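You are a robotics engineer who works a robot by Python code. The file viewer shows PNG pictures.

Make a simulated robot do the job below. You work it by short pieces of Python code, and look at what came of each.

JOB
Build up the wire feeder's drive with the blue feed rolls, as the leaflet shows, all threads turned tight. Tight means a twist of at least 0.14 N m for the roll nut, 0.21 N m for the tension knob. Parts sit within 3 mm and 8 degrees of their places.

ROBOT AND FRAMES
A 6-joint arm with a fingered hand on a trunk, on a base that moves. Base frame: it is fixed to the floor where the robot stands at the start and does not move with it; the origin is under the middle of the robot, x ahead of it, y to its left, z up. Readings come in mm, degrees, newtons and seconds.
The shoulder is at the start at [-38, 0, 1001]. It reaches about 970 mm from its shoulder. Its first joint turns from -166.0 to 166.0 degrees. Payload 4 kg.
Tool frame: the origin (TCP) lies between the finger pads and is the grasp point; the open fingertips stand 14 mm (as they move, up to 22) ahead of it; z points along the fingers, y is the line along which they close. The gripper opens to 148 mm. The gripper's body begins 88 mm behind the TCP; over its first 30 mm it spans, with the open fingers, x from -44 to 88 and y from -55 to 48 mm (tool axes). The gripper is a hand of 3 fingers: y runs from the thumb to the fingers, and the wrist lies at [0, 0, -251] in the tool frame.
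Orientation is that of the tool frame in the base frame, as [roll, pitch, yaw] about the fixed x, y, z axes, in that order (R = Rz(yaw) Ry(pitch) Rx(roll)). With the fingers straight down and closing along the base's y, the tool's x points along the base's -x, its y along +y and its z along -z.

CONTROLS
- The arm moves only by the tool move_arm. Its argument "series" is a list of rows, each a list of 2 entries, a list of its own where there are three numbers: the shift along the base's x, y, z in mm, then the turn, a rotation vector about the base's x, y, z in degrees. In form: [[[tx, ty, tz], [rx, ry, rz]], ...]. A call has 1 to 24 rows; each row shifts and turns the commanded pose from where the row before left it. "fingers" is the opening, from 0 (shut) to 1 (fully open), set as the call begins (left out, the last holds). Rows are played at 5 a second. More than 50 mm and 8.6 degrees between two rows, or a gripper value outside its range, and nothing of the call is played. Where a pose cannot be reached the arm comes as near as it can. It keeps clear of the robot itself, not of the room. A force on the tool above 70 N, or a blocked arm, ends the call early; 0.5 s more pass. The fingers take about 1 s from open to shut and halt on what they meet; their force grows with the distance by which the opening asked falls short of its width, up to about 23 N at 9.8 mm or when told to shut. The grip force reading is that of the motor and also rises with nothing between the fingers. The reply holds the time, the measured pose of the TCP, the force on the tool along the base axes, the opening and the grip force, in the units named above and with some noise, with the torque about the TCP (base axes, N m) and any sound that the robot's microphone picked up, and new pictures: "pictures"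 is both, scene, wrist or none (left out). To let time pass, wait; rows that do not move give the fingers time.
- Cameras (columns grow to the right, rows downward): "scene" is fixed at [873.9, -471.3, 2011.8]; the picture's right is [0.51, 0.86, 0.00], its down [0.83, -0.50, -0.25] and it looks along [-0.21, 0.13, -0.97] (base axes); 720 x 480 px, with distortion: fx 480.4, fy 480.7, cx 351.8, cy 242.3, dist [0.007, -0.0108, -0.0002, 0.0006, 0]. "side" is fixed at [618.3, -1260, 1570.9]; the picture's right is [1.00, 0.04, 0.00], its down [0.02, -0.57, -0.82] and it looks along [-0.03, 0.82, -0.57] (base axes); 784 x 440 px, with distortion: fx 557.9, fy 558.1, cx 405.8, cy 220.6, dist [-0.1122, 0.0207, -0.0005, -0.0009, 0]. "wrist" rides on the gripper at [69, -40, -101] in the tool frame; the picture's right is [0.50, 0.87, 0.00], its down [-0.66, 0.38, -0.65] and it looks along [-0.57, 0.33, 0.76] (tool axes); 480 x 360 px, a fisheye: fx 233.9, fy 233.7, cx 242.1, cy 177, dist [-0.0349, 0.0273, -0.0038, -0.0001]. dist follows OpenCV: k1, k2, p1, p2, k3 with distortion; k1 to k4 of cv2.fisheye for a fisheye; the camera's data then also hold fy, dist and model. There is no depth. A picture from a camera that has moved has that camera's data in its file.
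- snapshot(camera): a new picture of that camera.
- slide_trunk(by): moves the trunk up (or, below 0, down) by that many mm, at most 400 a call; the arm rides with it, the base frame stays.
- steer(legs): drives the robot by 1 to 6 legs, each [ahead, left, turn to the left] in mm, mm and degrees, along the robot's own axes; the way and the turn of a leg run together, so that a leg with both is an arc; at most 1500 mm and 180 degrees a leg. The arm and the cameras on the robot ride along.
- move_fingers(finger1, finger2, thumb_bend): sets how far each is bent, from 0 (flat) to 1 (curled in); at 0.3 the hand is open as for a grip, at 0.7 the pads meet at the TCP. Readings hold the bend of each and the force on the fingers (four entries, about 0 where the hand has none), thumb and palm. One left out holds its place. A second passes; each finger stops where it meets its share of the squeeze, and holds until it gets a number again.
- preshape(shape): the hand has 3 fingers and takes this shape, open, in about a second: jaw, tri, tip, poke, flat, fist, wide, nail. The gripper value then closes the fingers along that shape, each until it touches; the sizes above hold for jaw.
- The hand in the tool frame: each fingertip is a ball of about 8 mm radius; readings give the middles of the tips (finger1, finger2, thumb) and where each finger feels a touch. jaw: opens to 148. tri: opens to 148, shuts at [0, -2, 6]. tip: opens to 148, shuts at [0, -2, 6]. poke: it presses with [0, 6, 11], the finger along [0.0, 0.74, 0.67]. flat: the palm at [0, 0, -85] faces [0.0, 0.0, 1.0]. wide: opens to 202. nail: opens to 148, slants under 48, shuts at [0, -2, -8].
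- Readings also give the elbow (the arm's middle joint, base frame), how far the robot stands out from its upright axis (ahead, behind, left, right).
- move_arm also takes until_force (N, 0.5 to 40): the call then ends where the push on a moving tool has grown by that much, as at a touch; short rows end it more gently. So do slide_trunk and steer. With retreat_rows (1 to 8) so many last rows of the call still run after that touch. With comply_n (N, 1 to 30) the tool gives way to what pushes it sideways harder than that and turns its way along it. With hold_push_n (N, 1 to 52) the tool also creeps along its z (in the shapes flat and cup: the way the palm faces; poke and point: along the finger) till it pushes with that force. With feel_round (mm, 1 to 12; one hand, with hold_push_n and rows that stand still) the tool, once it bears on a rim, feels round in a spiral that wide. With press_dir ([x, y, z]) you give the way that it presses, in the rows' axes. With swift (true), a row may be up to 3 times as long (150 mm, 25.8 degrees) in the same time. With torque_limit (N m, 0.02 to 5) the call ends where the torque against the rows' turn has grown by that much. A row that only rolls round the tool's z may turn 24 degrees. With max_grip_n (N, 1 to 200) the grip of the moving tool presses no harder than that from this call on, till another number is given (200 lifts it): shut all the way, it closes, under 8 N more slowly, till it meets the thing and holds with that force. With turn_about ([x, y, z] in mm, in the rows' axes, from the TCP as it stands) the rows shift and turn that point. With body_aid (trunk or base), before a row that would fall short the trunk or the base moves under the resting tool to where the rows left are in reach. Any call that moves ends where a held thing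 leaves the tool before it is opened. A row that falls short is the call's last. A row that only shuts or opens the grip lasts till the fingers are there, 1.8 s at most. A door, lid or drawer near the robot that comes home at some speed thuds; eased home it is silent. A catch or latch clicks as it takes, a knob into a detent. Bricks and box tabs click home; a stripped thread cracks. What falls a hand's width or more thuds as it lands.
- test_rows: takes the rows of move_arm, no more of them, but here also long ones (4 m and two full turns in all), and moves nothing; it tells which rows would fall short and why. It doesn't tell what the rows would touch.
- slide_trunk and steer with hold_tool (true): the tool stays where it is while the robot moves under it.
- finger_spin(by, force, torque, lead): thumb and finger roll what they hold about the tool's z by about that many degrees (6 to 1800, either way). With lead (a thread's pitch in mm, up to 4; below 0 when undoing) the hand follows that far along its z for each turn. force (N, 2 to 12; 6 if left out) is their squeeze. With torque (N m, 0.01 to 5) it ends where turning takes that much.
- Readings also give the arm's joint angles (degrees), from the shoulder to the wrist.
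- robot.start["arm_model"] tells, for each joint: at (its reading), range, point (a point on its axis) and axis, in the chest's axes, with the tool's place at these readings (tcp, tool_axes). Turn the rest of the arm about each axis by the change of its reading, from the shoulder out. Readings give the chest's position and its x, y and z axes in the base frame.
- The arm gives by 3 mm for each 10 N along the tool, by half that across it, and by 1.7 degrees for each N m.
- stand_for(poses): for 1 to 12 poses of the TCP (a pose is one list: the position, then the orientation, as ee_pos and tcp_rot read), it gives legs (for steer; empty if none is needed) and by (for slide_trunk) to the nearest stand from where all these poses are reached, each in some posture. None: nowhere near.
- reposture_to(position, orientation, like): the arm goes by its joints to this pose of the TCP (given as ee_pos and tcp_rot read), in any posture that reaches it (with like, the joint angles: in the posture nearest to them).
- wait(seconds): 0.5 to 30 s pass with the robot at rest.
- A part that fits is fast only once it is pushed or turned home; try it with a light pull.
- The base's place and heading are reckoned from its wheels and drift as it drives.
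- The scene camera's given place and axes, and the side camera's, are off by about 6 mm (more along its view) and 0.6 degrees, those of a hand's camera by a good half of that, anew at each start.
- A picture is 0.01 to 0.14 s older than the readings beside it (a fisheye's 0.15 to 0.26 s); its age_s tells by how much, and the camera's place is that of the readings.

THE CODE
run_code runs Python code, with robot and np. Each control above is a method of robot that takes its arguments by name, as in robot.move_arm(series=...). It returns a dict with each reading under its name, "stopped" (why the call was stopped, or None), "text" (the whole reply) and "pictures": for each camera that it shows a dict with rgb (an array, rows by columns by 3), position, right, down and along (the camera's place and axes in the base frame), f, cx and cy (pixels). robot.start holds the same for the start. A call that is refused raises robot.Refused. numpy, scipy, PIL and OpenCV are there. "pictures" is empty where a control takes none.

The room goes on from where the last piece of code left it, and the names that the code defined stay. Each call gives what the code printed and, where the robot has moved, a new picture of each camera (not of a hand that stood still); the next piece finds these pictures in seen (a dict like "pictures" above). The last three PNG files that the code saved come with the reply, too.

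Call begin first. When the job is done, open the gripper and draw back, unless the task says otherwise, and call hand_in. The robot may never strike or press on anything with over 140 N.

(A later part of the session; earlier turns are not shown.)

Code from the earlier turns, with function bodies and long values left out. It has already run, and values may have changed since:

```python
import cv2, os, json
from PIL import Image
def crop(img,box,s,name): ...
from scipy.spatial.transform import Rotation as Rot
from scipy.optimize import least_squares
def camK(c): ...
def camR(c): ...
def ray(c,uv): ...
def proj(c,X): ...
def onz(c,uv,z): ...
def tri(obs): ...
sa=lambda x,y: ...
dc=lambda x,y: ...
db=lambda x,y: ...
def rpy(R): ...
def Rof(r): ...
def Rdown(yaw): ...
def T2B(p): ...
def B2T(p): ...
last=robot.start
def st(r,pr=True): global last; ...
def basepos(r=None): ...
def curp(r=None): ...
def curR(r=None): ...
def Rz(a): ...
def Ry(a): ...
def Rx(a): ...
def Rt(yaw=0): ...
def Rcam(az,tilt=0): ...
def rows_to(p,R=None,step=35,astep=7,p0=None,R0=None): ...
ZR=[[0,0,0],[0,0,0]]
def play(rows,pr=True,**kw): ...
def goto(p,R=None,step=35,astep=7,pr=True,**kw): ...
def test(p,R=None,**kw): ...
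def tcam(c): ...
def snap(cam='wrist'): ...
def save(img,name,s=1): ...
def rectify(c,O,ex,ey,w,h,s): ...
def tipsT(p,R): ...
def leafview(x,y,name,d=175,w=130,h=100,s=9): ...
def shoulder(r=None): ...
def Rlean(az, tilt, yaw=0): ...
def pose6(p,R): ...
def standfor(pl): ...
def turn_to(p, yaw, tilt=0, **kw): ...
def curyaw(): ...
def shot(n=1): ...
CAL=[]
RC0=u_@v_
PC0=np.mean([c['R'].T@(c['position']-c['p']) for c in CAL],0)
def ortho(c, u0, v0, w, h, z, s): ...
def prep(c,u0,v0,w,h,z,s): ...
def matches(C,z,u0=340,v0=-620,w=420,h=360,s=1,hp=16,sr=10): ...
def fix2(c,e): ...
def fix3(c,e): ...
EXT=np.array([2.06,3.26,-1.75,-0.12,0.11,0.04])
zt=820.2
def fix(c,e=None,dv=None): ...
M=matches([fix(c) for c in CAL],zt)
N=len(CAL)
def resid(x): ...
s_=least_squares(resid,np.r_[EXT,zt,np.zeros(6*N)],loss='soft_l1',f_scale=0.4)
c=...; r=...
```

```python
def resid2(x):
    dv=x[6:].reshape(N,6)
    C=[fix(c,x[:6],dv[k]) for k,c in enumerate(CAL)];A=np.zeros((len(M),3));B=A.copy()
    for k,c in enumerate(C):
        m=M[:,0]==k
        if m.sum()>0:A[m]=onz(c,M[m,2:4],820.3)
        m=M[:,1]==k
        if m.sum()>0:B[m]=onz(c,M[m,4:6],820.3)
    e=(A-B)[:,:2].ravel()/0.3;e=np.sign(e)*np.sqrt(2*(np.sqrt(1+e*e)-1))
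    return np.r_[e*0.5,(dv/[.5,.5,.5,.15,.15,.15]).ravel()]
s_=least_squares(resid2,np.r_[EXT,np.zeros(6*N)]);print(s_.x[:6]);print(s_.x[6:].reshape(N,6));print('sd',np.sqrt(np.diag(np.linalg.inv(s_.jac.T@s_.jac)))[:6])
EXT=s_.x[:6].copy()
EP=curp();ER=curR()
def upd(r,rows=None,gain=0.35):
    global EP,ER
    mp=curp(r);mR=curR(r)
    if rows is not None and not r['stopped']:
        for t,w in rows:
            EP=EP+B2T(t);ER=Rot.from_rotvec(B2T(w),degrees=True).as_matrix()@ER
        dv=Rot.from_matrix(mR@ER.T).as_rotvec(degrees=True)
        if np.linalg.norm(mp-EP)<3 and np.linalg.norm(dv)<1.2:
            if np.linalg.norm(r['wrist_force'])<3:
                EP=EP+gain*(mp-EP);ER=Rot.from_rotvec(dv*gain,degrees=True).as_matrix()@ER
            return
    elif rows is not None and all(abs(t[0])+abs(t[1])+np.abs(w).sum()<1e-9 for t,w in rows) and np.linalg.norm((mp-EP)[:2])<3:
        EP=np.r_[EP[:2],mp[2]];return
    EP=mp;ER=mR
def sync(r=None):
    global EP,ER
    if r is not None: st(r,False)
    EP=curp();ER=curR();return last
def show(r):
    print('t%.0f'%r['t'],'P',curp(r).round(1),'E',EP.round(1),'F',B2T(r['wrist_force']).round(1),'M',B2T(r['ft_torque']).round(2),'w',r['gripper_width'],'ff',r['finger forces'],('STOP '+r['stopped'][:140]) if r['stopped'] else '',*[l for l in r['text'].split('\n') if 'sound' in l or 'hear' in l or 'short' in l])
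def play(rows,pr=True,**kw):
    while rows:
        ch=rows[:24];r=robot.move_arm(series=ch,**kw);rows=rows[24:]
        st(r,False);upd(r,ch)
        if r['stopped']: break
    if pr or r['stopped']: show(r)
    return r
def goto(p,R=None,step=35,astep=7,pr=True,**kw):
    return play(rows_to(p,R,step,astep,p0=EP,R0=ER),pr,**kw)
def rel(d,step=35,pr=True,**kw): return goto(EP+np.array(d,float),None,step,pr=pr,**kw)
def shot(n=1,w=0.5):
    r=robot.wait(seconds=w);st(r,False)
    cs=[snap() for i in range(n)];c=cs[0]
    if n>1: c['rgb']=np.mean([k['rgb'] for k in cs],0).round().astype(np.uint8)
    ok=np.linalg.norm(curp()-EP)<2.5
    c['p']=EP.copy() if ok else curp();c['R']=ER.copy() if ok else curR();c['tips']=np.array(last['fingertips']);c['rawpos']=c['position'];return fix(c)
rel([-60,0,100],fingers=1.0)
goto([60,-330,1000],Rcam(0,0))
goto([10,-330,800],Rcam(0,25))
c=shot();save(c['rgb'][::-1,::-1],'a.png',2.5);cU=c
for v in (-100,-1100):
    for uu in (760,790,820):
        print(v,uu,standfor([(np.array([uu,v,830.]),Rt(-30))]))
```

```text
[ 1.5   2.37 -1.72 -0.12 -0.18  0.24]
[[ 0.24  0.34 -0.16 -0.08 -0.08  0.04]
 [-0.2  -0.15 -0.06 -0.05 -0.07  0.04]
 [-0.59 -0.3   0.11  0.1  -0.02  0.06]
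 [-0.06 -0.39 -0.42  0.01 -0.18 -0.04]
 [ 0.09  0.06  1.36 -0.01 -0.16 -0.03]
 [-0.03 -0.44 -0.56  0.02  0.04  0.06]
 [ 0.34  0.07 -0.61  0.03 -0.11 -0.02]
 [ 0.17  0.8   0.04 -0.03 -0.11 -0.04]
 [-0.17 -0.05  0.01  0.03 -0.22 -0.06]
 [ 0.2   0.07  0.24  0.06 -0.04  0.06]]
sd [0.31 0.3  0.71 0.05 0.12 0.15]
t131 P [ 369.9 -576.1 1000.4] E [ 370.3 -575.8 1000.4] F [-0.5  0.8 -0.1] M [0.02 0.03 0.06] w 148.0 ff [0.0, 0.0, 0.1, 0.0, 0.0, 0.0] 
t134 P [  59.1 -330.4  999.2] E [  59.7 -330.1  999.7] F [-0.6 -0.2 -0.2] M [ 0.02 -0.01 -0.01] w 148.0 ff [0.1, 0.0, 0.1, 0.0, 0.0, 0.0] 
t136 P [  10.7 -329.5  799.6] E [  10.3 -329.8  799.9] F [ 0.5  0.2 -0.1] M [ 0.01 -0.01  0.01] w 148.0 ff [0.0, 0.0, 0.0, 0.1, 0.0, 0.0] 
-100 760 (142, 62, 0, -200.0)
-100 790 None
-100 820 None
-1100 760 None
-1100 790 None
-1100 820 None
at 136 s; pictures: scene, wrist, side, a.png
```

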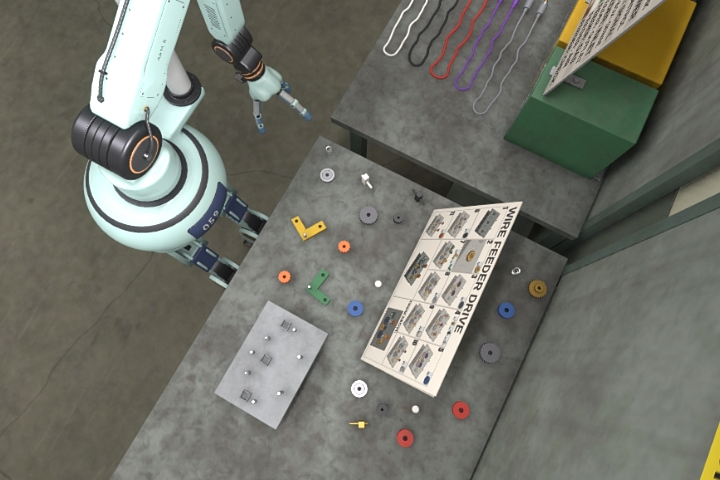

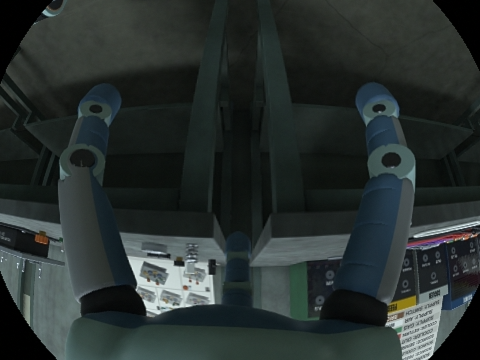

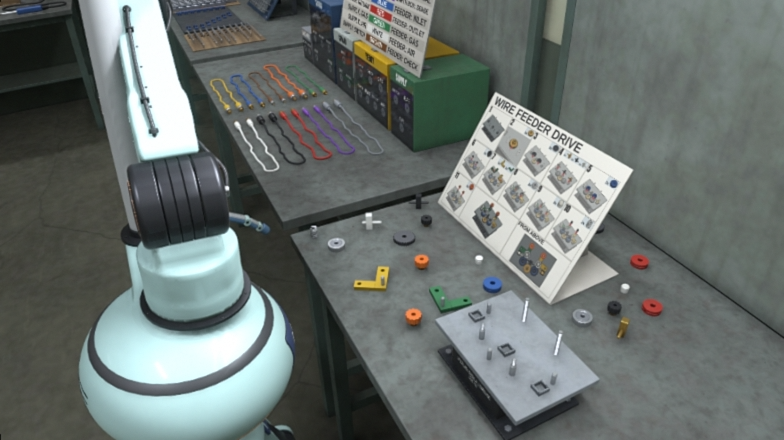

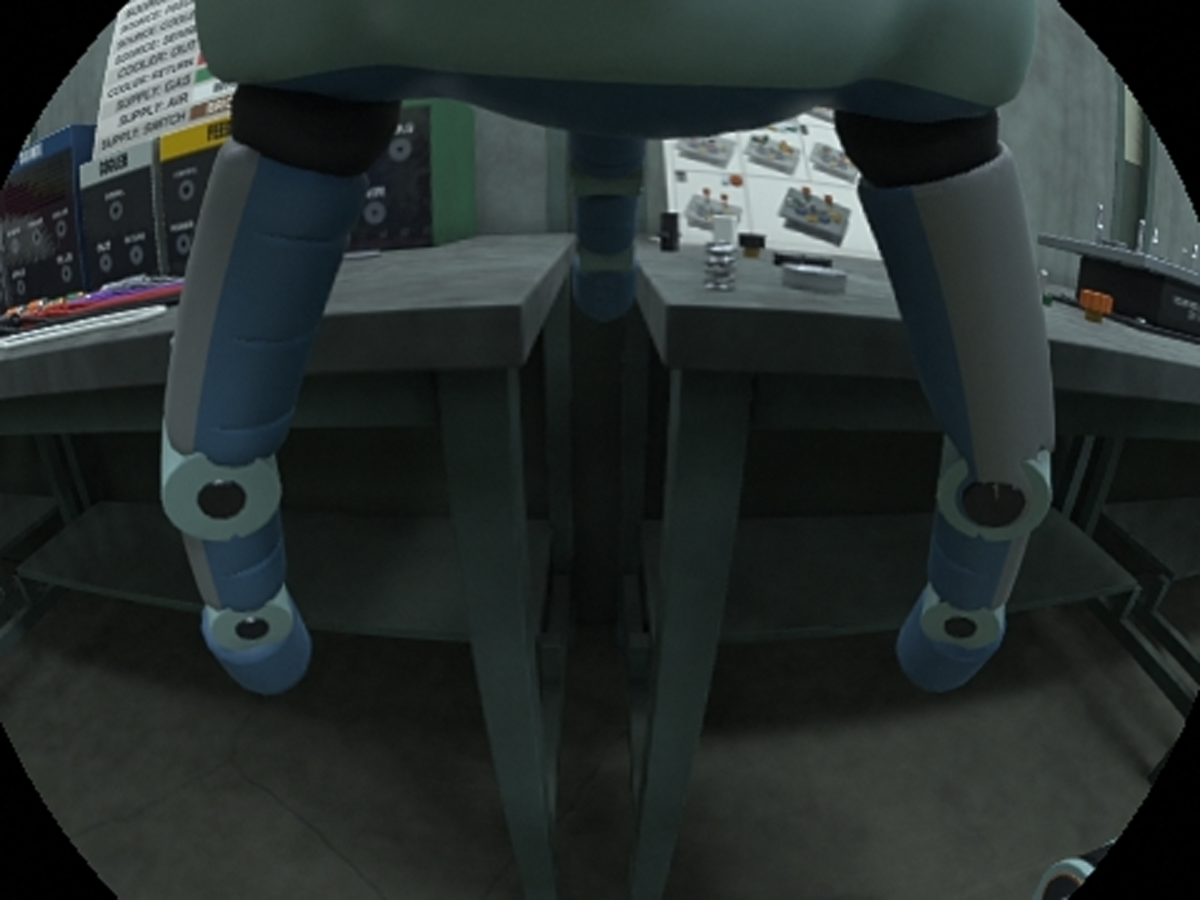

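```python
goto([40,-330,1000],Rcam(0,0))
goto([400,-600,1000],Rcam(0,20),fingers=0.05)
goto([490,-590,885],Rcam(0,40))
cb=shot();s0=snap('side')
r=play([[list(T2B([3,0,0])),[0,0,0]]]*24,until_force=4)
print(r['fingertips'])
r=st(robot.wait(seconds=0.6));print(r['finger forces'])
ptouch=curp()
rel([-40,0,0]);s1=snap('side')
goto(cb['p'],cb['R']);ca=shot()
Image.fromarray(np.hstack([cb['rgb'],ca['rgb']])).save('a.png')
```

```text
t137 P [  15.5 -329.8  844.3] E [  15.5 -329.8  844.3] F [0.6 0.5 0.7] M [ 0.01 -0.01  0.  ] w 148.0 ff [0.0, 0.0, 0.0, 0.0, 0.0, 0.0]  out of reach, approached as far as the arm can: row 2 (row 2: the arm would meet the robot's body; short by 23.0 mm and 3.0 degrees)
t141 P [ 400.8 -601.  1000.6] E [ 400.3 -600.3 1000.2] F [ 0.2 -0.3  0.6] M [-0.01 -0.    0.  ] w 7.4 ff [0.1, 0.1, 0.0, 0.1, 0.0, 0.1] 
t143 P [ 490.3 -590.7  885.4] E [ 490.1 -590.2  885.1] F [-0.6  0.2 -0.5] M [-0.01 -0.02  0.02] w 8.3 ff [0.1, 0.0, 0.0, 0.1, 0.0, 0.1] 
t148 P [ 560.5 -590.7  884.9] E [ 561.5 -590.4  885.1] F [-0.9  0.1  0.1] M [0. 0. 0.] w 8.4 ff [0.1, 1.1, 0.0, 0.0, 0.0, 0.0] 
[[10.2, 5.8, 5.5], [-10.4, 5.2, 5.8], [-0.1, -12.3, 5.9]]
t 149.1 T [ 560.54 -590.74  884.7 ] rot [157.3, 33.7, 173.7] F [0.5, -0.2, 0.9] M [-0.02, -0.01, 0.03] w 8.3 g 0.1 stop None
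[0.0, 0.4, 0.0, 0.1, 0.0, 0.0]
t150 P [ 521.8 -590.8  885.7] E [ 521.6 -590.5  885.3] F [-0.3  0.8  0.4] M [-0.03 -0.01  0.01] w 7.4 ff [0.0, 0.0, 0.0, 0.1, 0.0, 0.1] 
t151 P [ 489.4 -589.6  883.5] E [ 489.8 -590.   884.6] F [-0.4 -0.6 -0.1] M [ 0.02  0.01 -0.01] w 7.4 ff [0.0, 0.0, 0.0, 0.0, 0.0, 0.0]
at 151 s; pictures: scene, wrist, side, a.png
```

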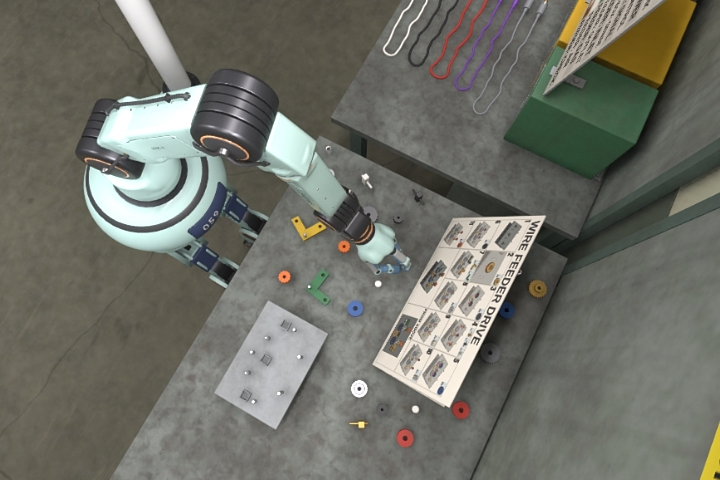

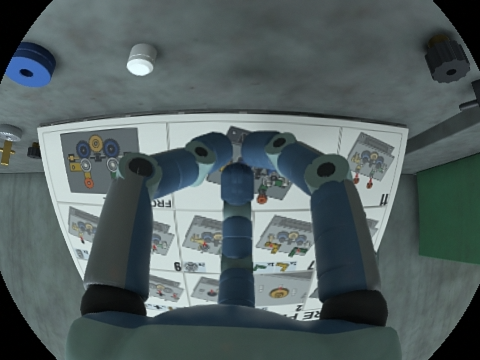

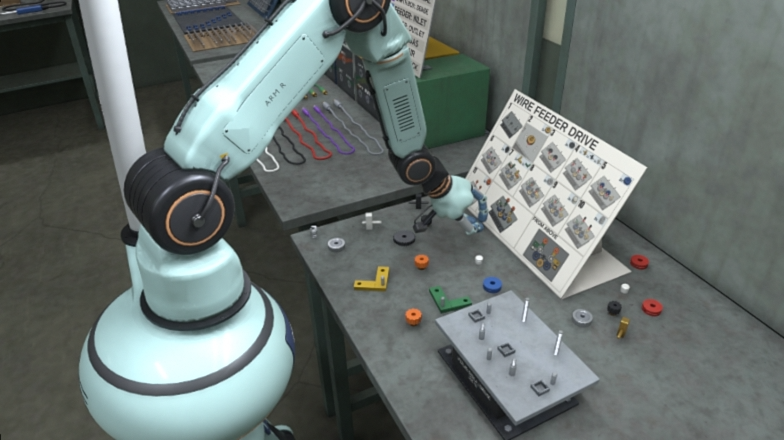

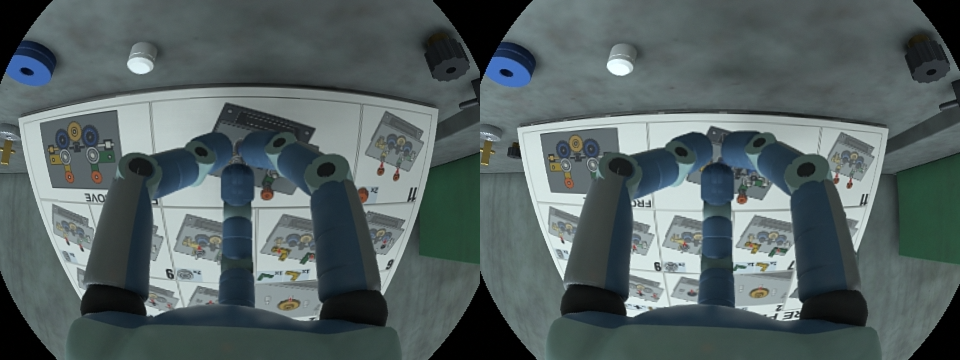

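```python
goto([380,-600,1000],Rcam(0,20),fingers=1.0)
goto([400,-620,1130],Rcam(0,20))
cL=shot(2);save(cL['rgb'],'a.png',3)
goto([330,-1050,1130],Rcam(-30,0))
cR=shot(2);save(ortho(cR,510,-1150,1000,800,820,1.2),'b.png')
s=snap('scene');crop(s['rgb'],(340,180,600,450),4,'c.png')
```

```text
t153 P [ 380.3 -601.4 1002.1] E [ 380.1 -600.5 1000.7] F [-0.2  0.   0.5] M [-0.01  0.01  0.03] w 146.9 ff [0.0, 0.0, 0.0, 0.0, 0.0, 0.0] 
t154 P [ 400.4 -619.  1129.5] E [ 400.2 -619.6 1129.8] F [-0.1  0.2  0.3] M [0.   0.02 0.01] w 146.9 ff [0.1, 0.0, 0.1, 0.1, 0.0, 0.0] 
t158 P [  331.4 -1049.4  1129.7] E [  330.5 -1049.8  1129.9] F [-0.3  0.5 -0.4] M [0.01 0.01 0.02] w 146.9 ff [0.0, 0.1, 0.1, 0.1, 0.0, 0.0]
at 158 s; pictures: scene, wrist, side, a.png, b.png, c.png
```

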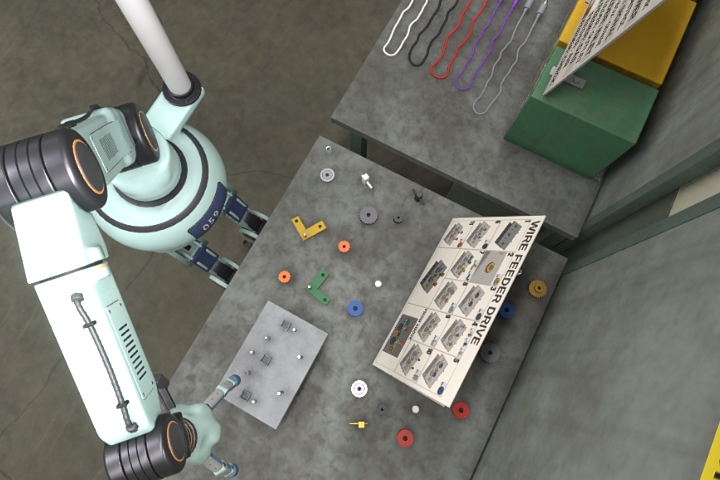

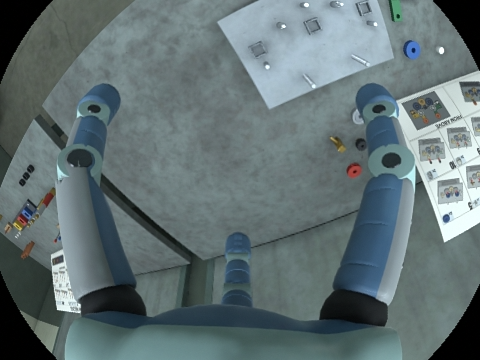

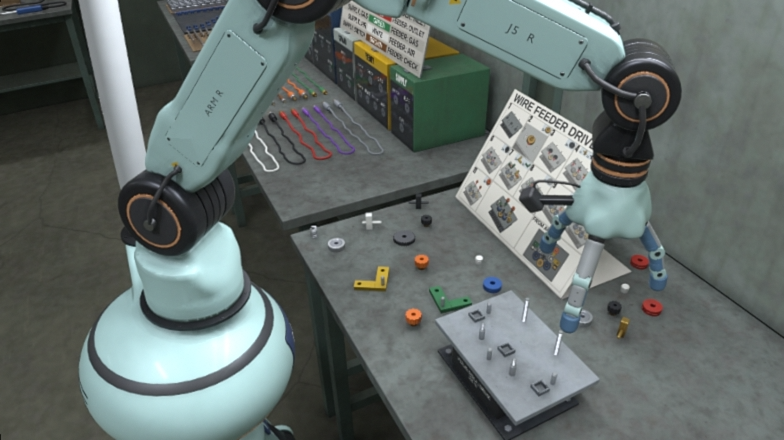

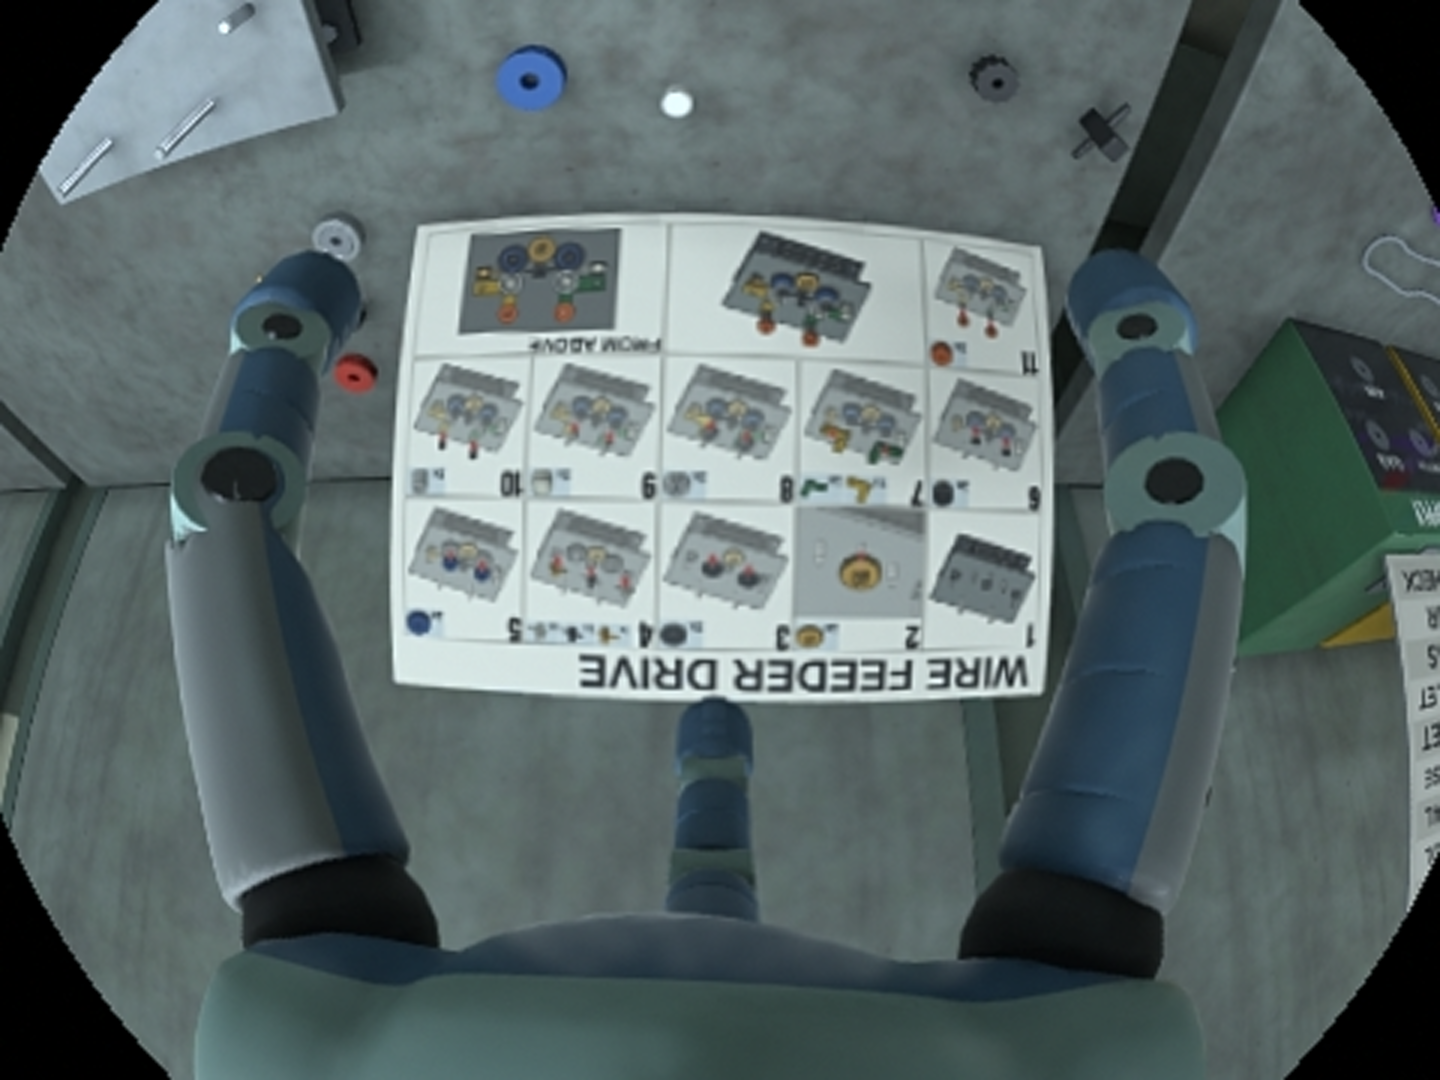

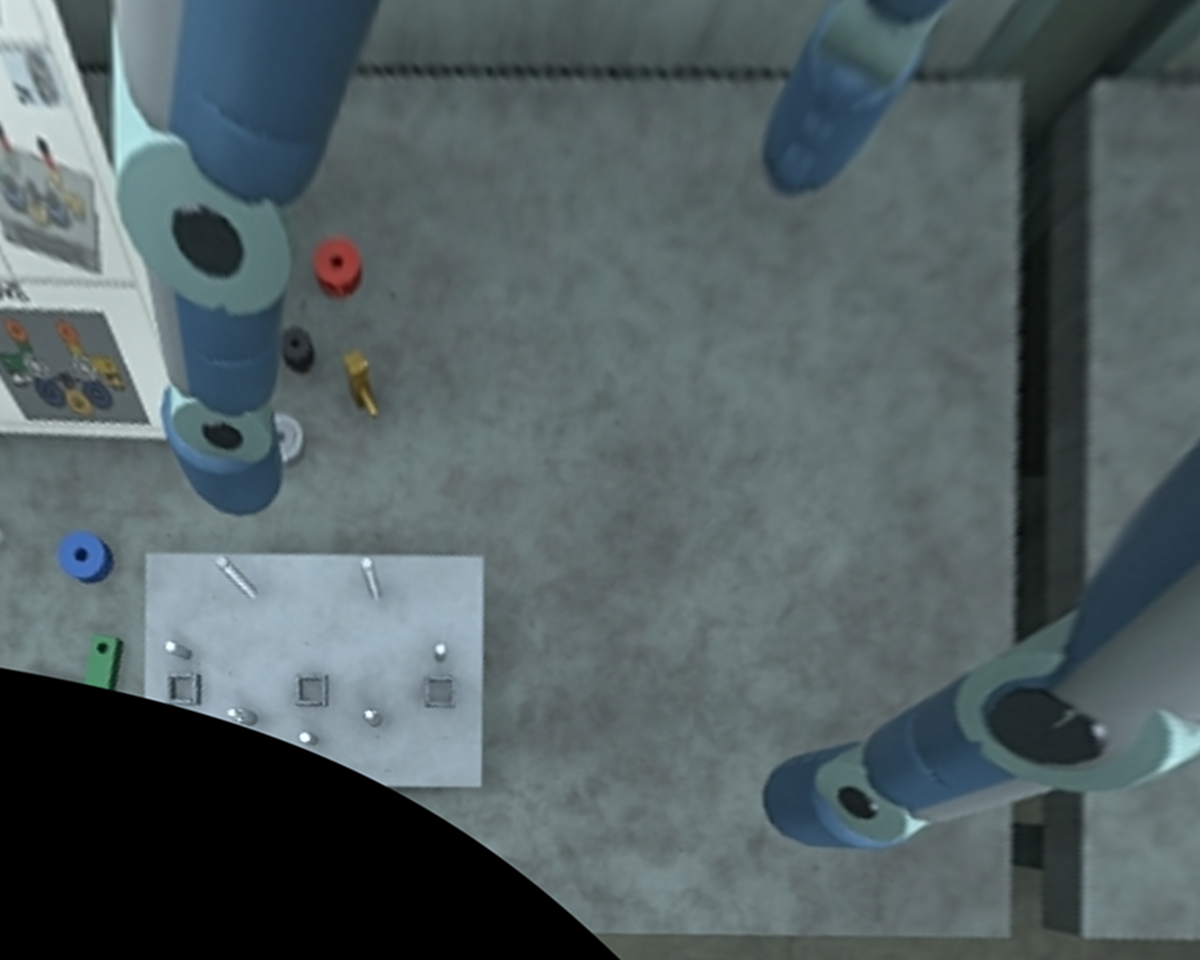

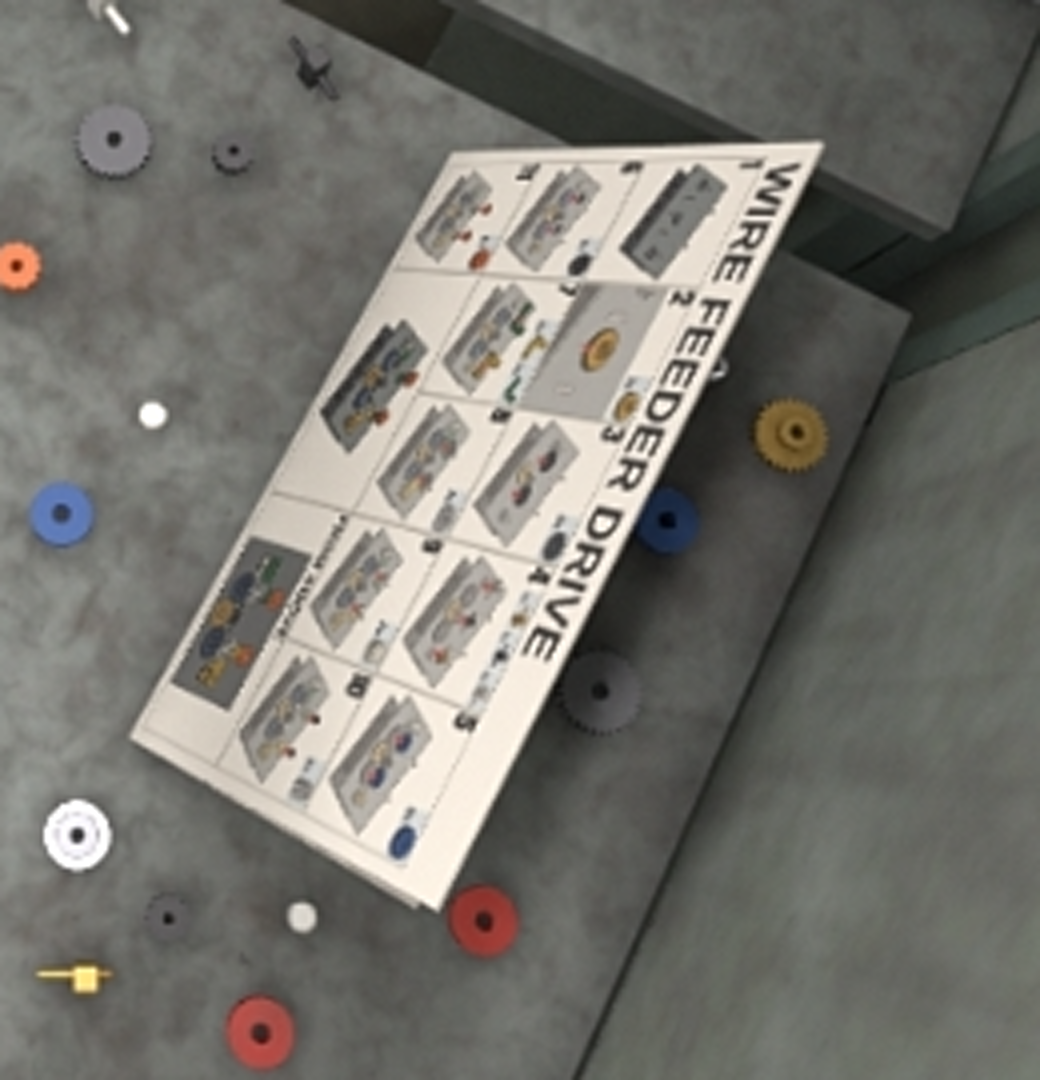

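```python
up=lambda x,y,s:((x+.5)/s-.5,(y+.5)/s-.5)
def leafpts(x):
    u,v,h,sl,W,H=x
    ex=Rz(h)@np.array([0,-1,0.]);ey=Rz(h)@np.array([np.cos(np.radians(sl)),0,np.sin(np.radians(sl))])
    B=np.array([u,v,824.])
    return np.array([B-ex*W/2,B+ex*W/2,B+ex*W/2+ey*H,B-ex*W/2+ey*H])  # BL,BR,TR,TL
uvL=np.array([up(1043,247,3),up(417,226,3),up(394,682,3),up(1043,695,3)])
s_=least_squares(lambda x:np.r_[(proj(cL,leafpts(x))-uvL).ravel(),(proj(cR,leafpts(x)[2])-[444,241])],[540,-620,0,60,424,300]);print(s_.x,s_.fun);LF=s_.x;print(leafpts(LF))
top=leafpts(LF)[2:].mean(0);print(top)
for tl in (0,-8,-15):
    print(tl,standfor([(top+[-10,0,-12],Rlean(0,tl,-90)),(top+[-10,0,30],Rlean(0,tl,-90))]))
```

```text
[ 548.49 -611.34   -2.27   60.29  421.36  300.68] [-0.42  0.26  0.53 -0.58 -0.14 -0.02  0.31 -0.86  0.    0.9 ]
[[ 556.82 -400.83  824.  ]
 [ 540.16 -821.86  824.  ]
 [ 689.07 -827.75 1085.15]
 [ 705.72 -406.72 1085.15]]
[ 697.39 -617.23 1085.15]
0 None
-8 None
-15 None
at 158 s; pictures: scene, wrist, side
```

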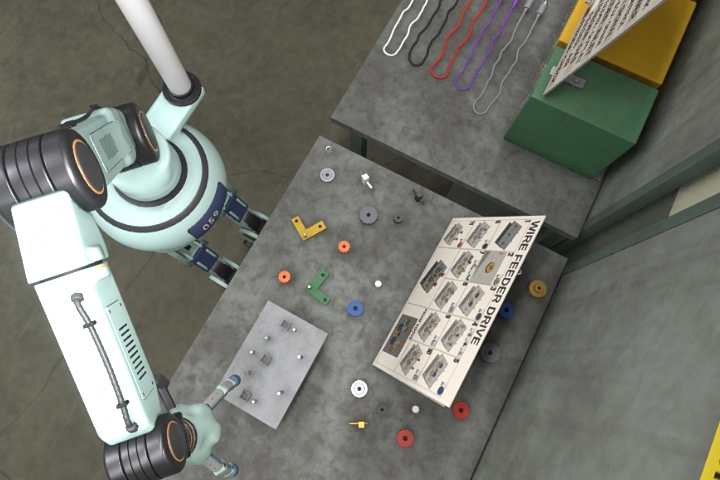

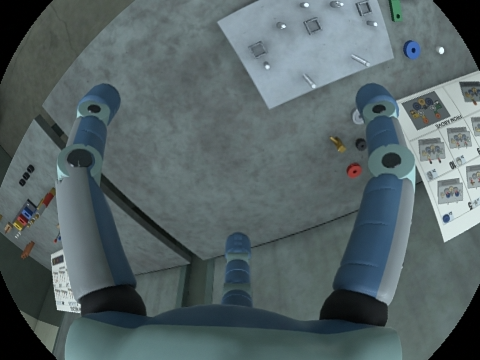

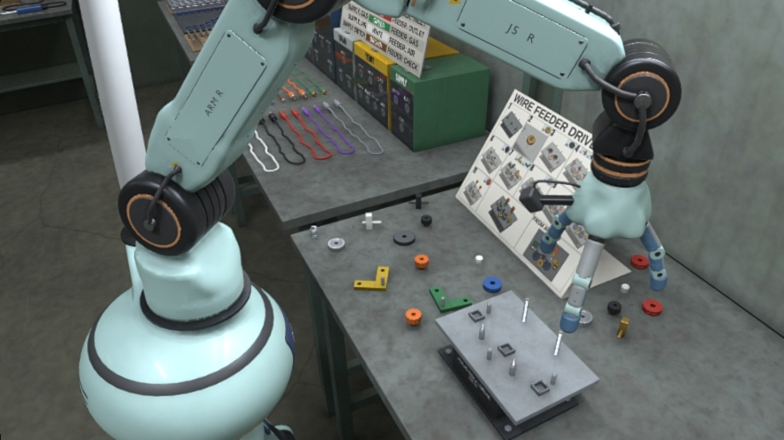

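```python
for tl in (0,5,10,15,20):
    print(tl,standfor([(top+[-10,0,-12],Rlean(0,tl,-90))]),standfor([(top+[-10,0,-12],Rlean(0,tl,-90)),(top+[-10,0,20],Rlean(0,tl,-90))]))
for uu in (560,600,630,660,690,720,750,780):
    print(uu,standfor([(np.array([uu,-690,835.]),Rt(-30))]),standfor([(np.array([uu,-690,1075.]),Rt(-30))]))
```

```text
0 (143, -688, 0, -200.0) None
5 (143, -688, 0, -200.0) (143, -688, 0, -200.0)
10 (143, -688, 0, -200.0) (143, -688, 0, -200.0)
15 (143, -688, 0, -200.0) (143, -688, 0, -200.0)
20 (-7, -613, 0, 0.0) (143, -688, 0, -200.0)
560 (-7, -688, 0, 0.0) (-7, -688, 0, 0.0)
600 (68, -688, 0, -200.0) (-7, -688, 0, 0.0)
630 (143, -688, 0, -200.0) (-7, -688, 0, 0.0)
660 (143, -688, 0, -200.0) (143, -688, 0, -200.0)
690 (143, -688, 0, -200.0) (143, -688, 0, -200.0)
720 (143, -688, 0, -200.0) None
750 (143, -688, 0, -200.0) None
780 (143, -688, 0, -200.0) None
at 158 s; pictures: scene, wrist, side
```

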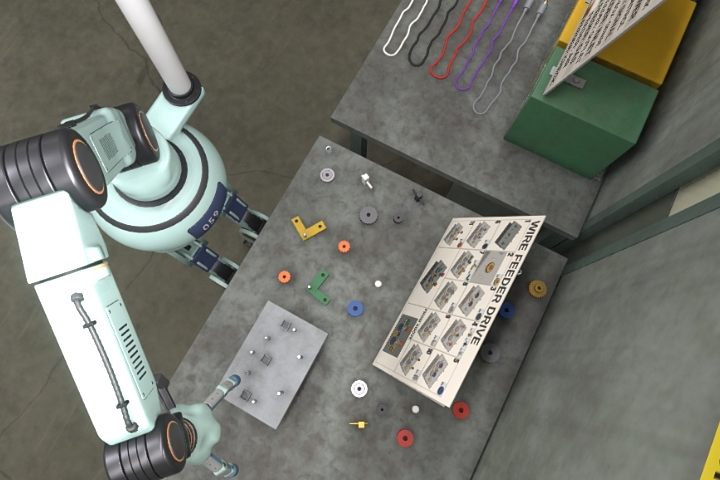

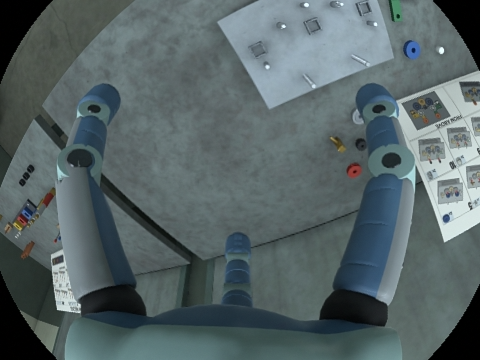

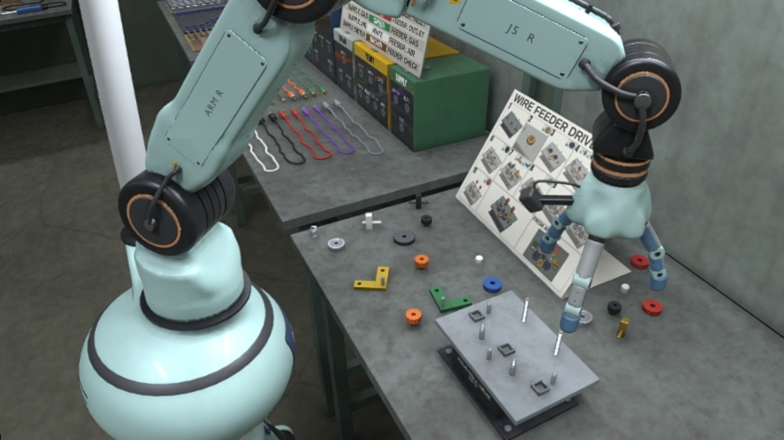

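```python
goto([300,-760,1230],Rt(-90),fingers=0.6)
r=sync(robot.slide_trunk(by=-200));show(r);print(shoulder(),basepos(),r['chest axes'],r['stands out'])
rel([0,0,120])
t0=last['t'];r=sync(robot.steer(legs=[[0,-20,0],[100,0,0]]));show(r);print(shoulder(),basepos(),r['t']-t0)
s=snap('side');crop(s['rgb'],(100,140,500,440),3,'a.png')
s=snap('scene');crop(s['rgb'],(100,100,400,400),3,'b.png')
```

```text
t161 P [ 300.1 -760.2 1229.7] E [ 300.  -760.1 1229.9] F [-0.4  0.  -0.3] M [ 0.01 -0.02 -0.02] w 88.1 ff [0.0, 0.0, 0.1, 0.0, 0.0, 0.0] 
t164 P [ 300.2 -761.9 1030.2] E [ 300.2 -761.9 1030.2] F [ 0.2 -0.5  0.8] M [ 0.03 -0.02 -0.03] w 88.1 ff [0.0, 0.0, 0.0, 0.1, 0.1, 0.0] 
[-118.37 -687.5   967.24] (np.float64(-81.58780169908496), np.float64(-688.2207426501403), 0.10000000000000142) [[0.8415, 0.4984, -0.2086], [-0.5096, 0.8604, 0.0], [0.1795, 0.1063, 0.978]] [432.0, 317.0, 353.0, 260.0]
t165 P [ 299.7 -760.  1150.8] E [ 300.  -761.2 1150.4] F [ 0.2 -0.4  0.8] M [ 0.    0.02 -0.01] w 88.1 ff [0.0, 0.0, 0.0, 0.1, 0.0, 0.0] 
t167 P [ 398.3 -780.9 1150.5] E [ 398.3 -780.9 1150.5] F [-0.6  0.1 -0.3] M [ 0.02  0.03 -0.05] w 88.1 ff [0.0, 0.0, 0.0, 0.1, 0.0, 0.0] 
[ -19.49 -707.8   967.73] (np.float64(16.51644923431508), np.float64(-712.0032141112077), -0.1999999999999993) 1.9000000000000057
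at 167 s; pictures: scene, wrist, side, a.png, b.png
```

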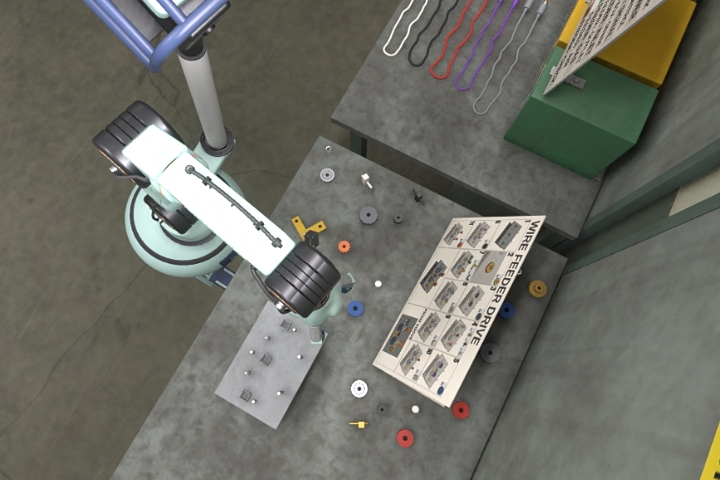

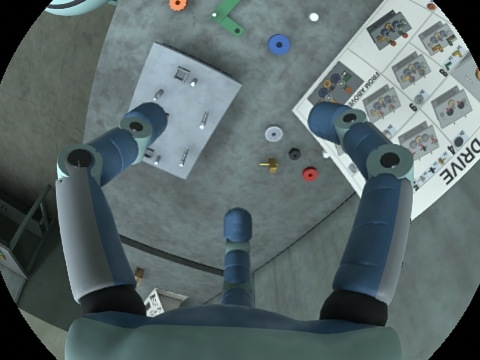

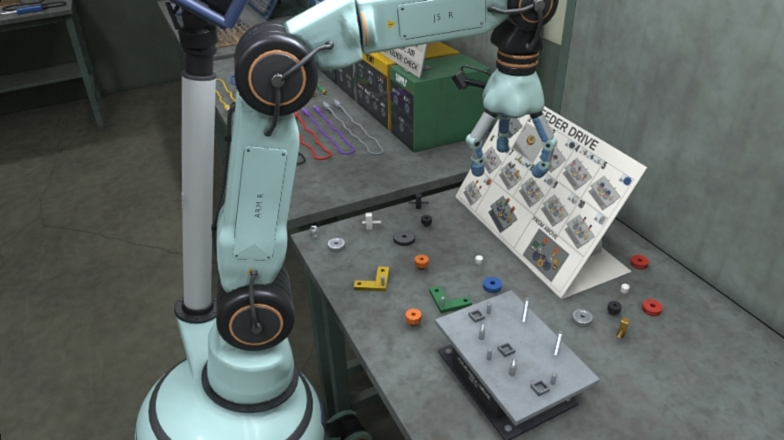

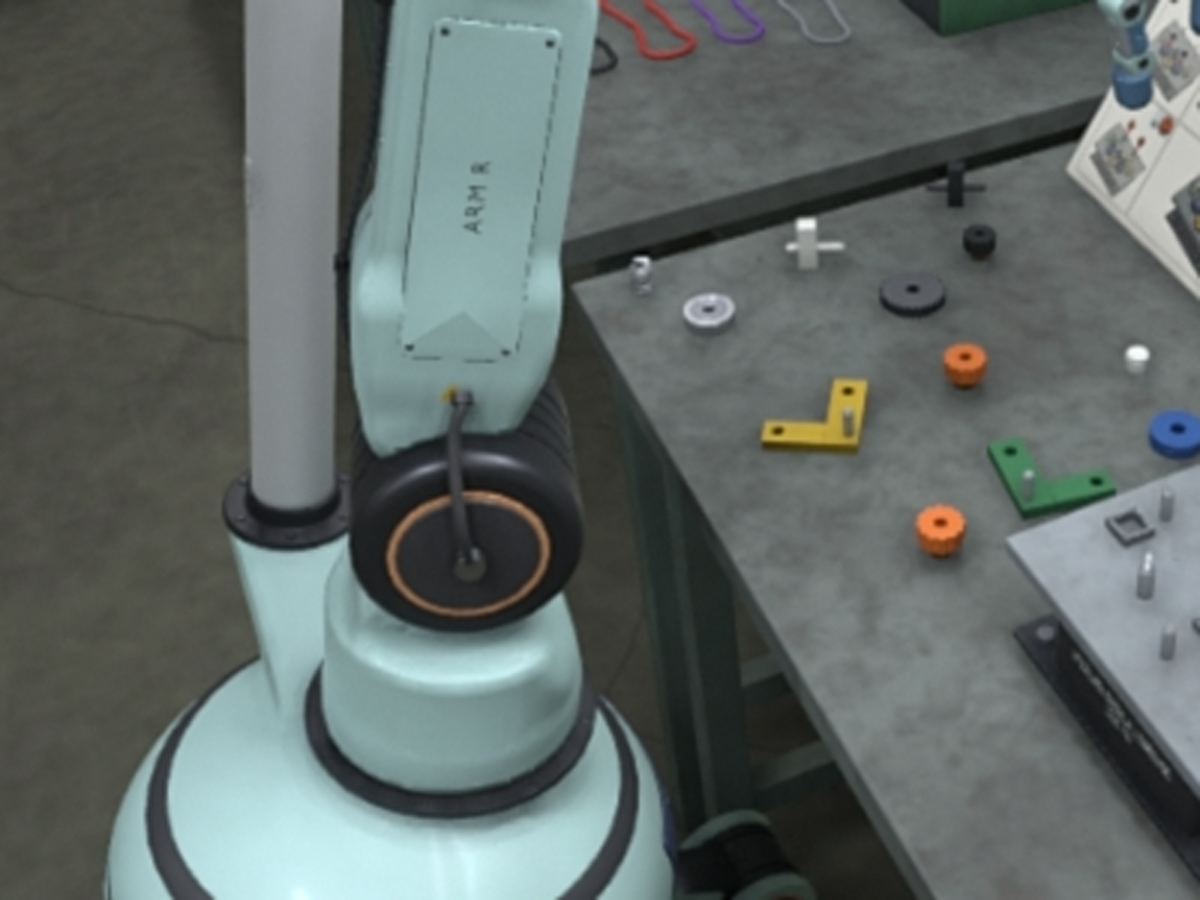

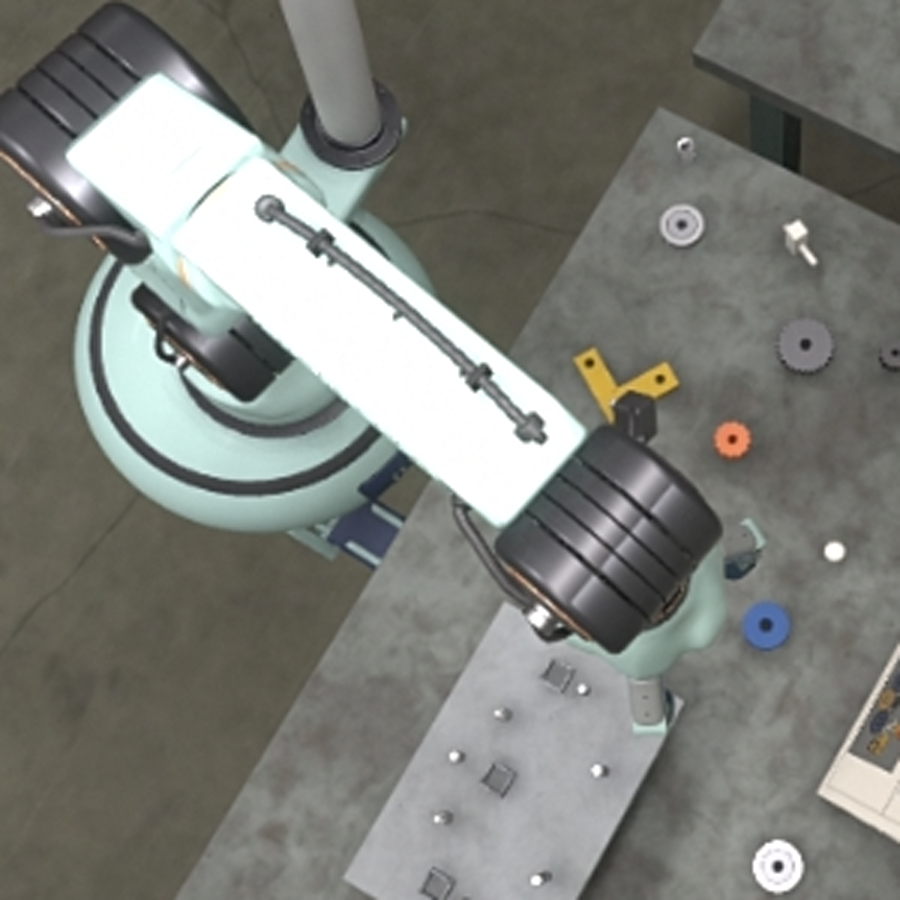

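```python
goto([250,-1050,1100],Rcam(20,0),fingers=1.0)
print(last['joint angles'])
print(test([135,-1040,920],Rcam(80,30)))
goto([135,-1040,920],Rcam(80,30));print(last['joint angles'])
cP=shot(2)
im=rectify(cP,[-250,-708,1080],[1,0,0],[0,0,-1],600,600,2)
for uu in range(-200,350,50): cv2.line(im,(int((uu+250)*2),1180),(int((uu+250)*2),1200),(255,0,0),1);cv2.putText(im,str(uu),(int((uu+250)*2)-15,1170),0,.5,(255,255,0))
for zz in range(500,1080,50): cv2.line(im,(0,int((1080-zz)*2)),(20,int((1080-zz)*2)),(255,0,0),1);cv2.putText(im,str(zz),(25,int((1080-zz)*2)+5),0,.5,(255,255,0))
save(im,'a.png')
```

```text
t170 P [  249.1 -1048.7  1101.1] E [  249.7 -1049.6  1100.4] F [ 0.3 -0.2  0.5] M [-0.01  0.03 -0.01] w 146.9 ff [0.0, 0.1, 0.0, 0.1, 0.1, 0.0] 
[62.2, 0.7, 0.0, 86.2, 10.6, 87.3, -142.3]
would fall short: row 2, 3, 4, 5 (row 2: joint 6 at its end (1 is at the shoulder); short by 15.0 mm and 5.0 degrees; another posture of the arm reaches the last pose; with body_aid the robot looks for a place from which the rows are in reach)
fingertips at the last pose, as now bent (base frame): [[589.0, -884.0, 893.0], [619.0, -759.0, 955.0], [724.0, -835.0, 894.0]]
t171 P [  213.  -1045.8  1039.4] E [  213.  -1045.8  1039.4] F [ 0.  -0.1  0.8] M [-0.02  0.    0.  ] w 146.9 ff [0.0, 0.0, 0.0, 0.1, 0.0, 0.0]  out of reach, approached as far as the arm can: row 4 (row 4: joint 6 at its end (1 is at the shoulder); short by 16.0 mm and 5.0 degrees)
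[69.8, 2.6, 0.0, 96.4, 19.0, 84.1, -172.5]
at 172 s; pictures: scene, wrist, side, a.png
```

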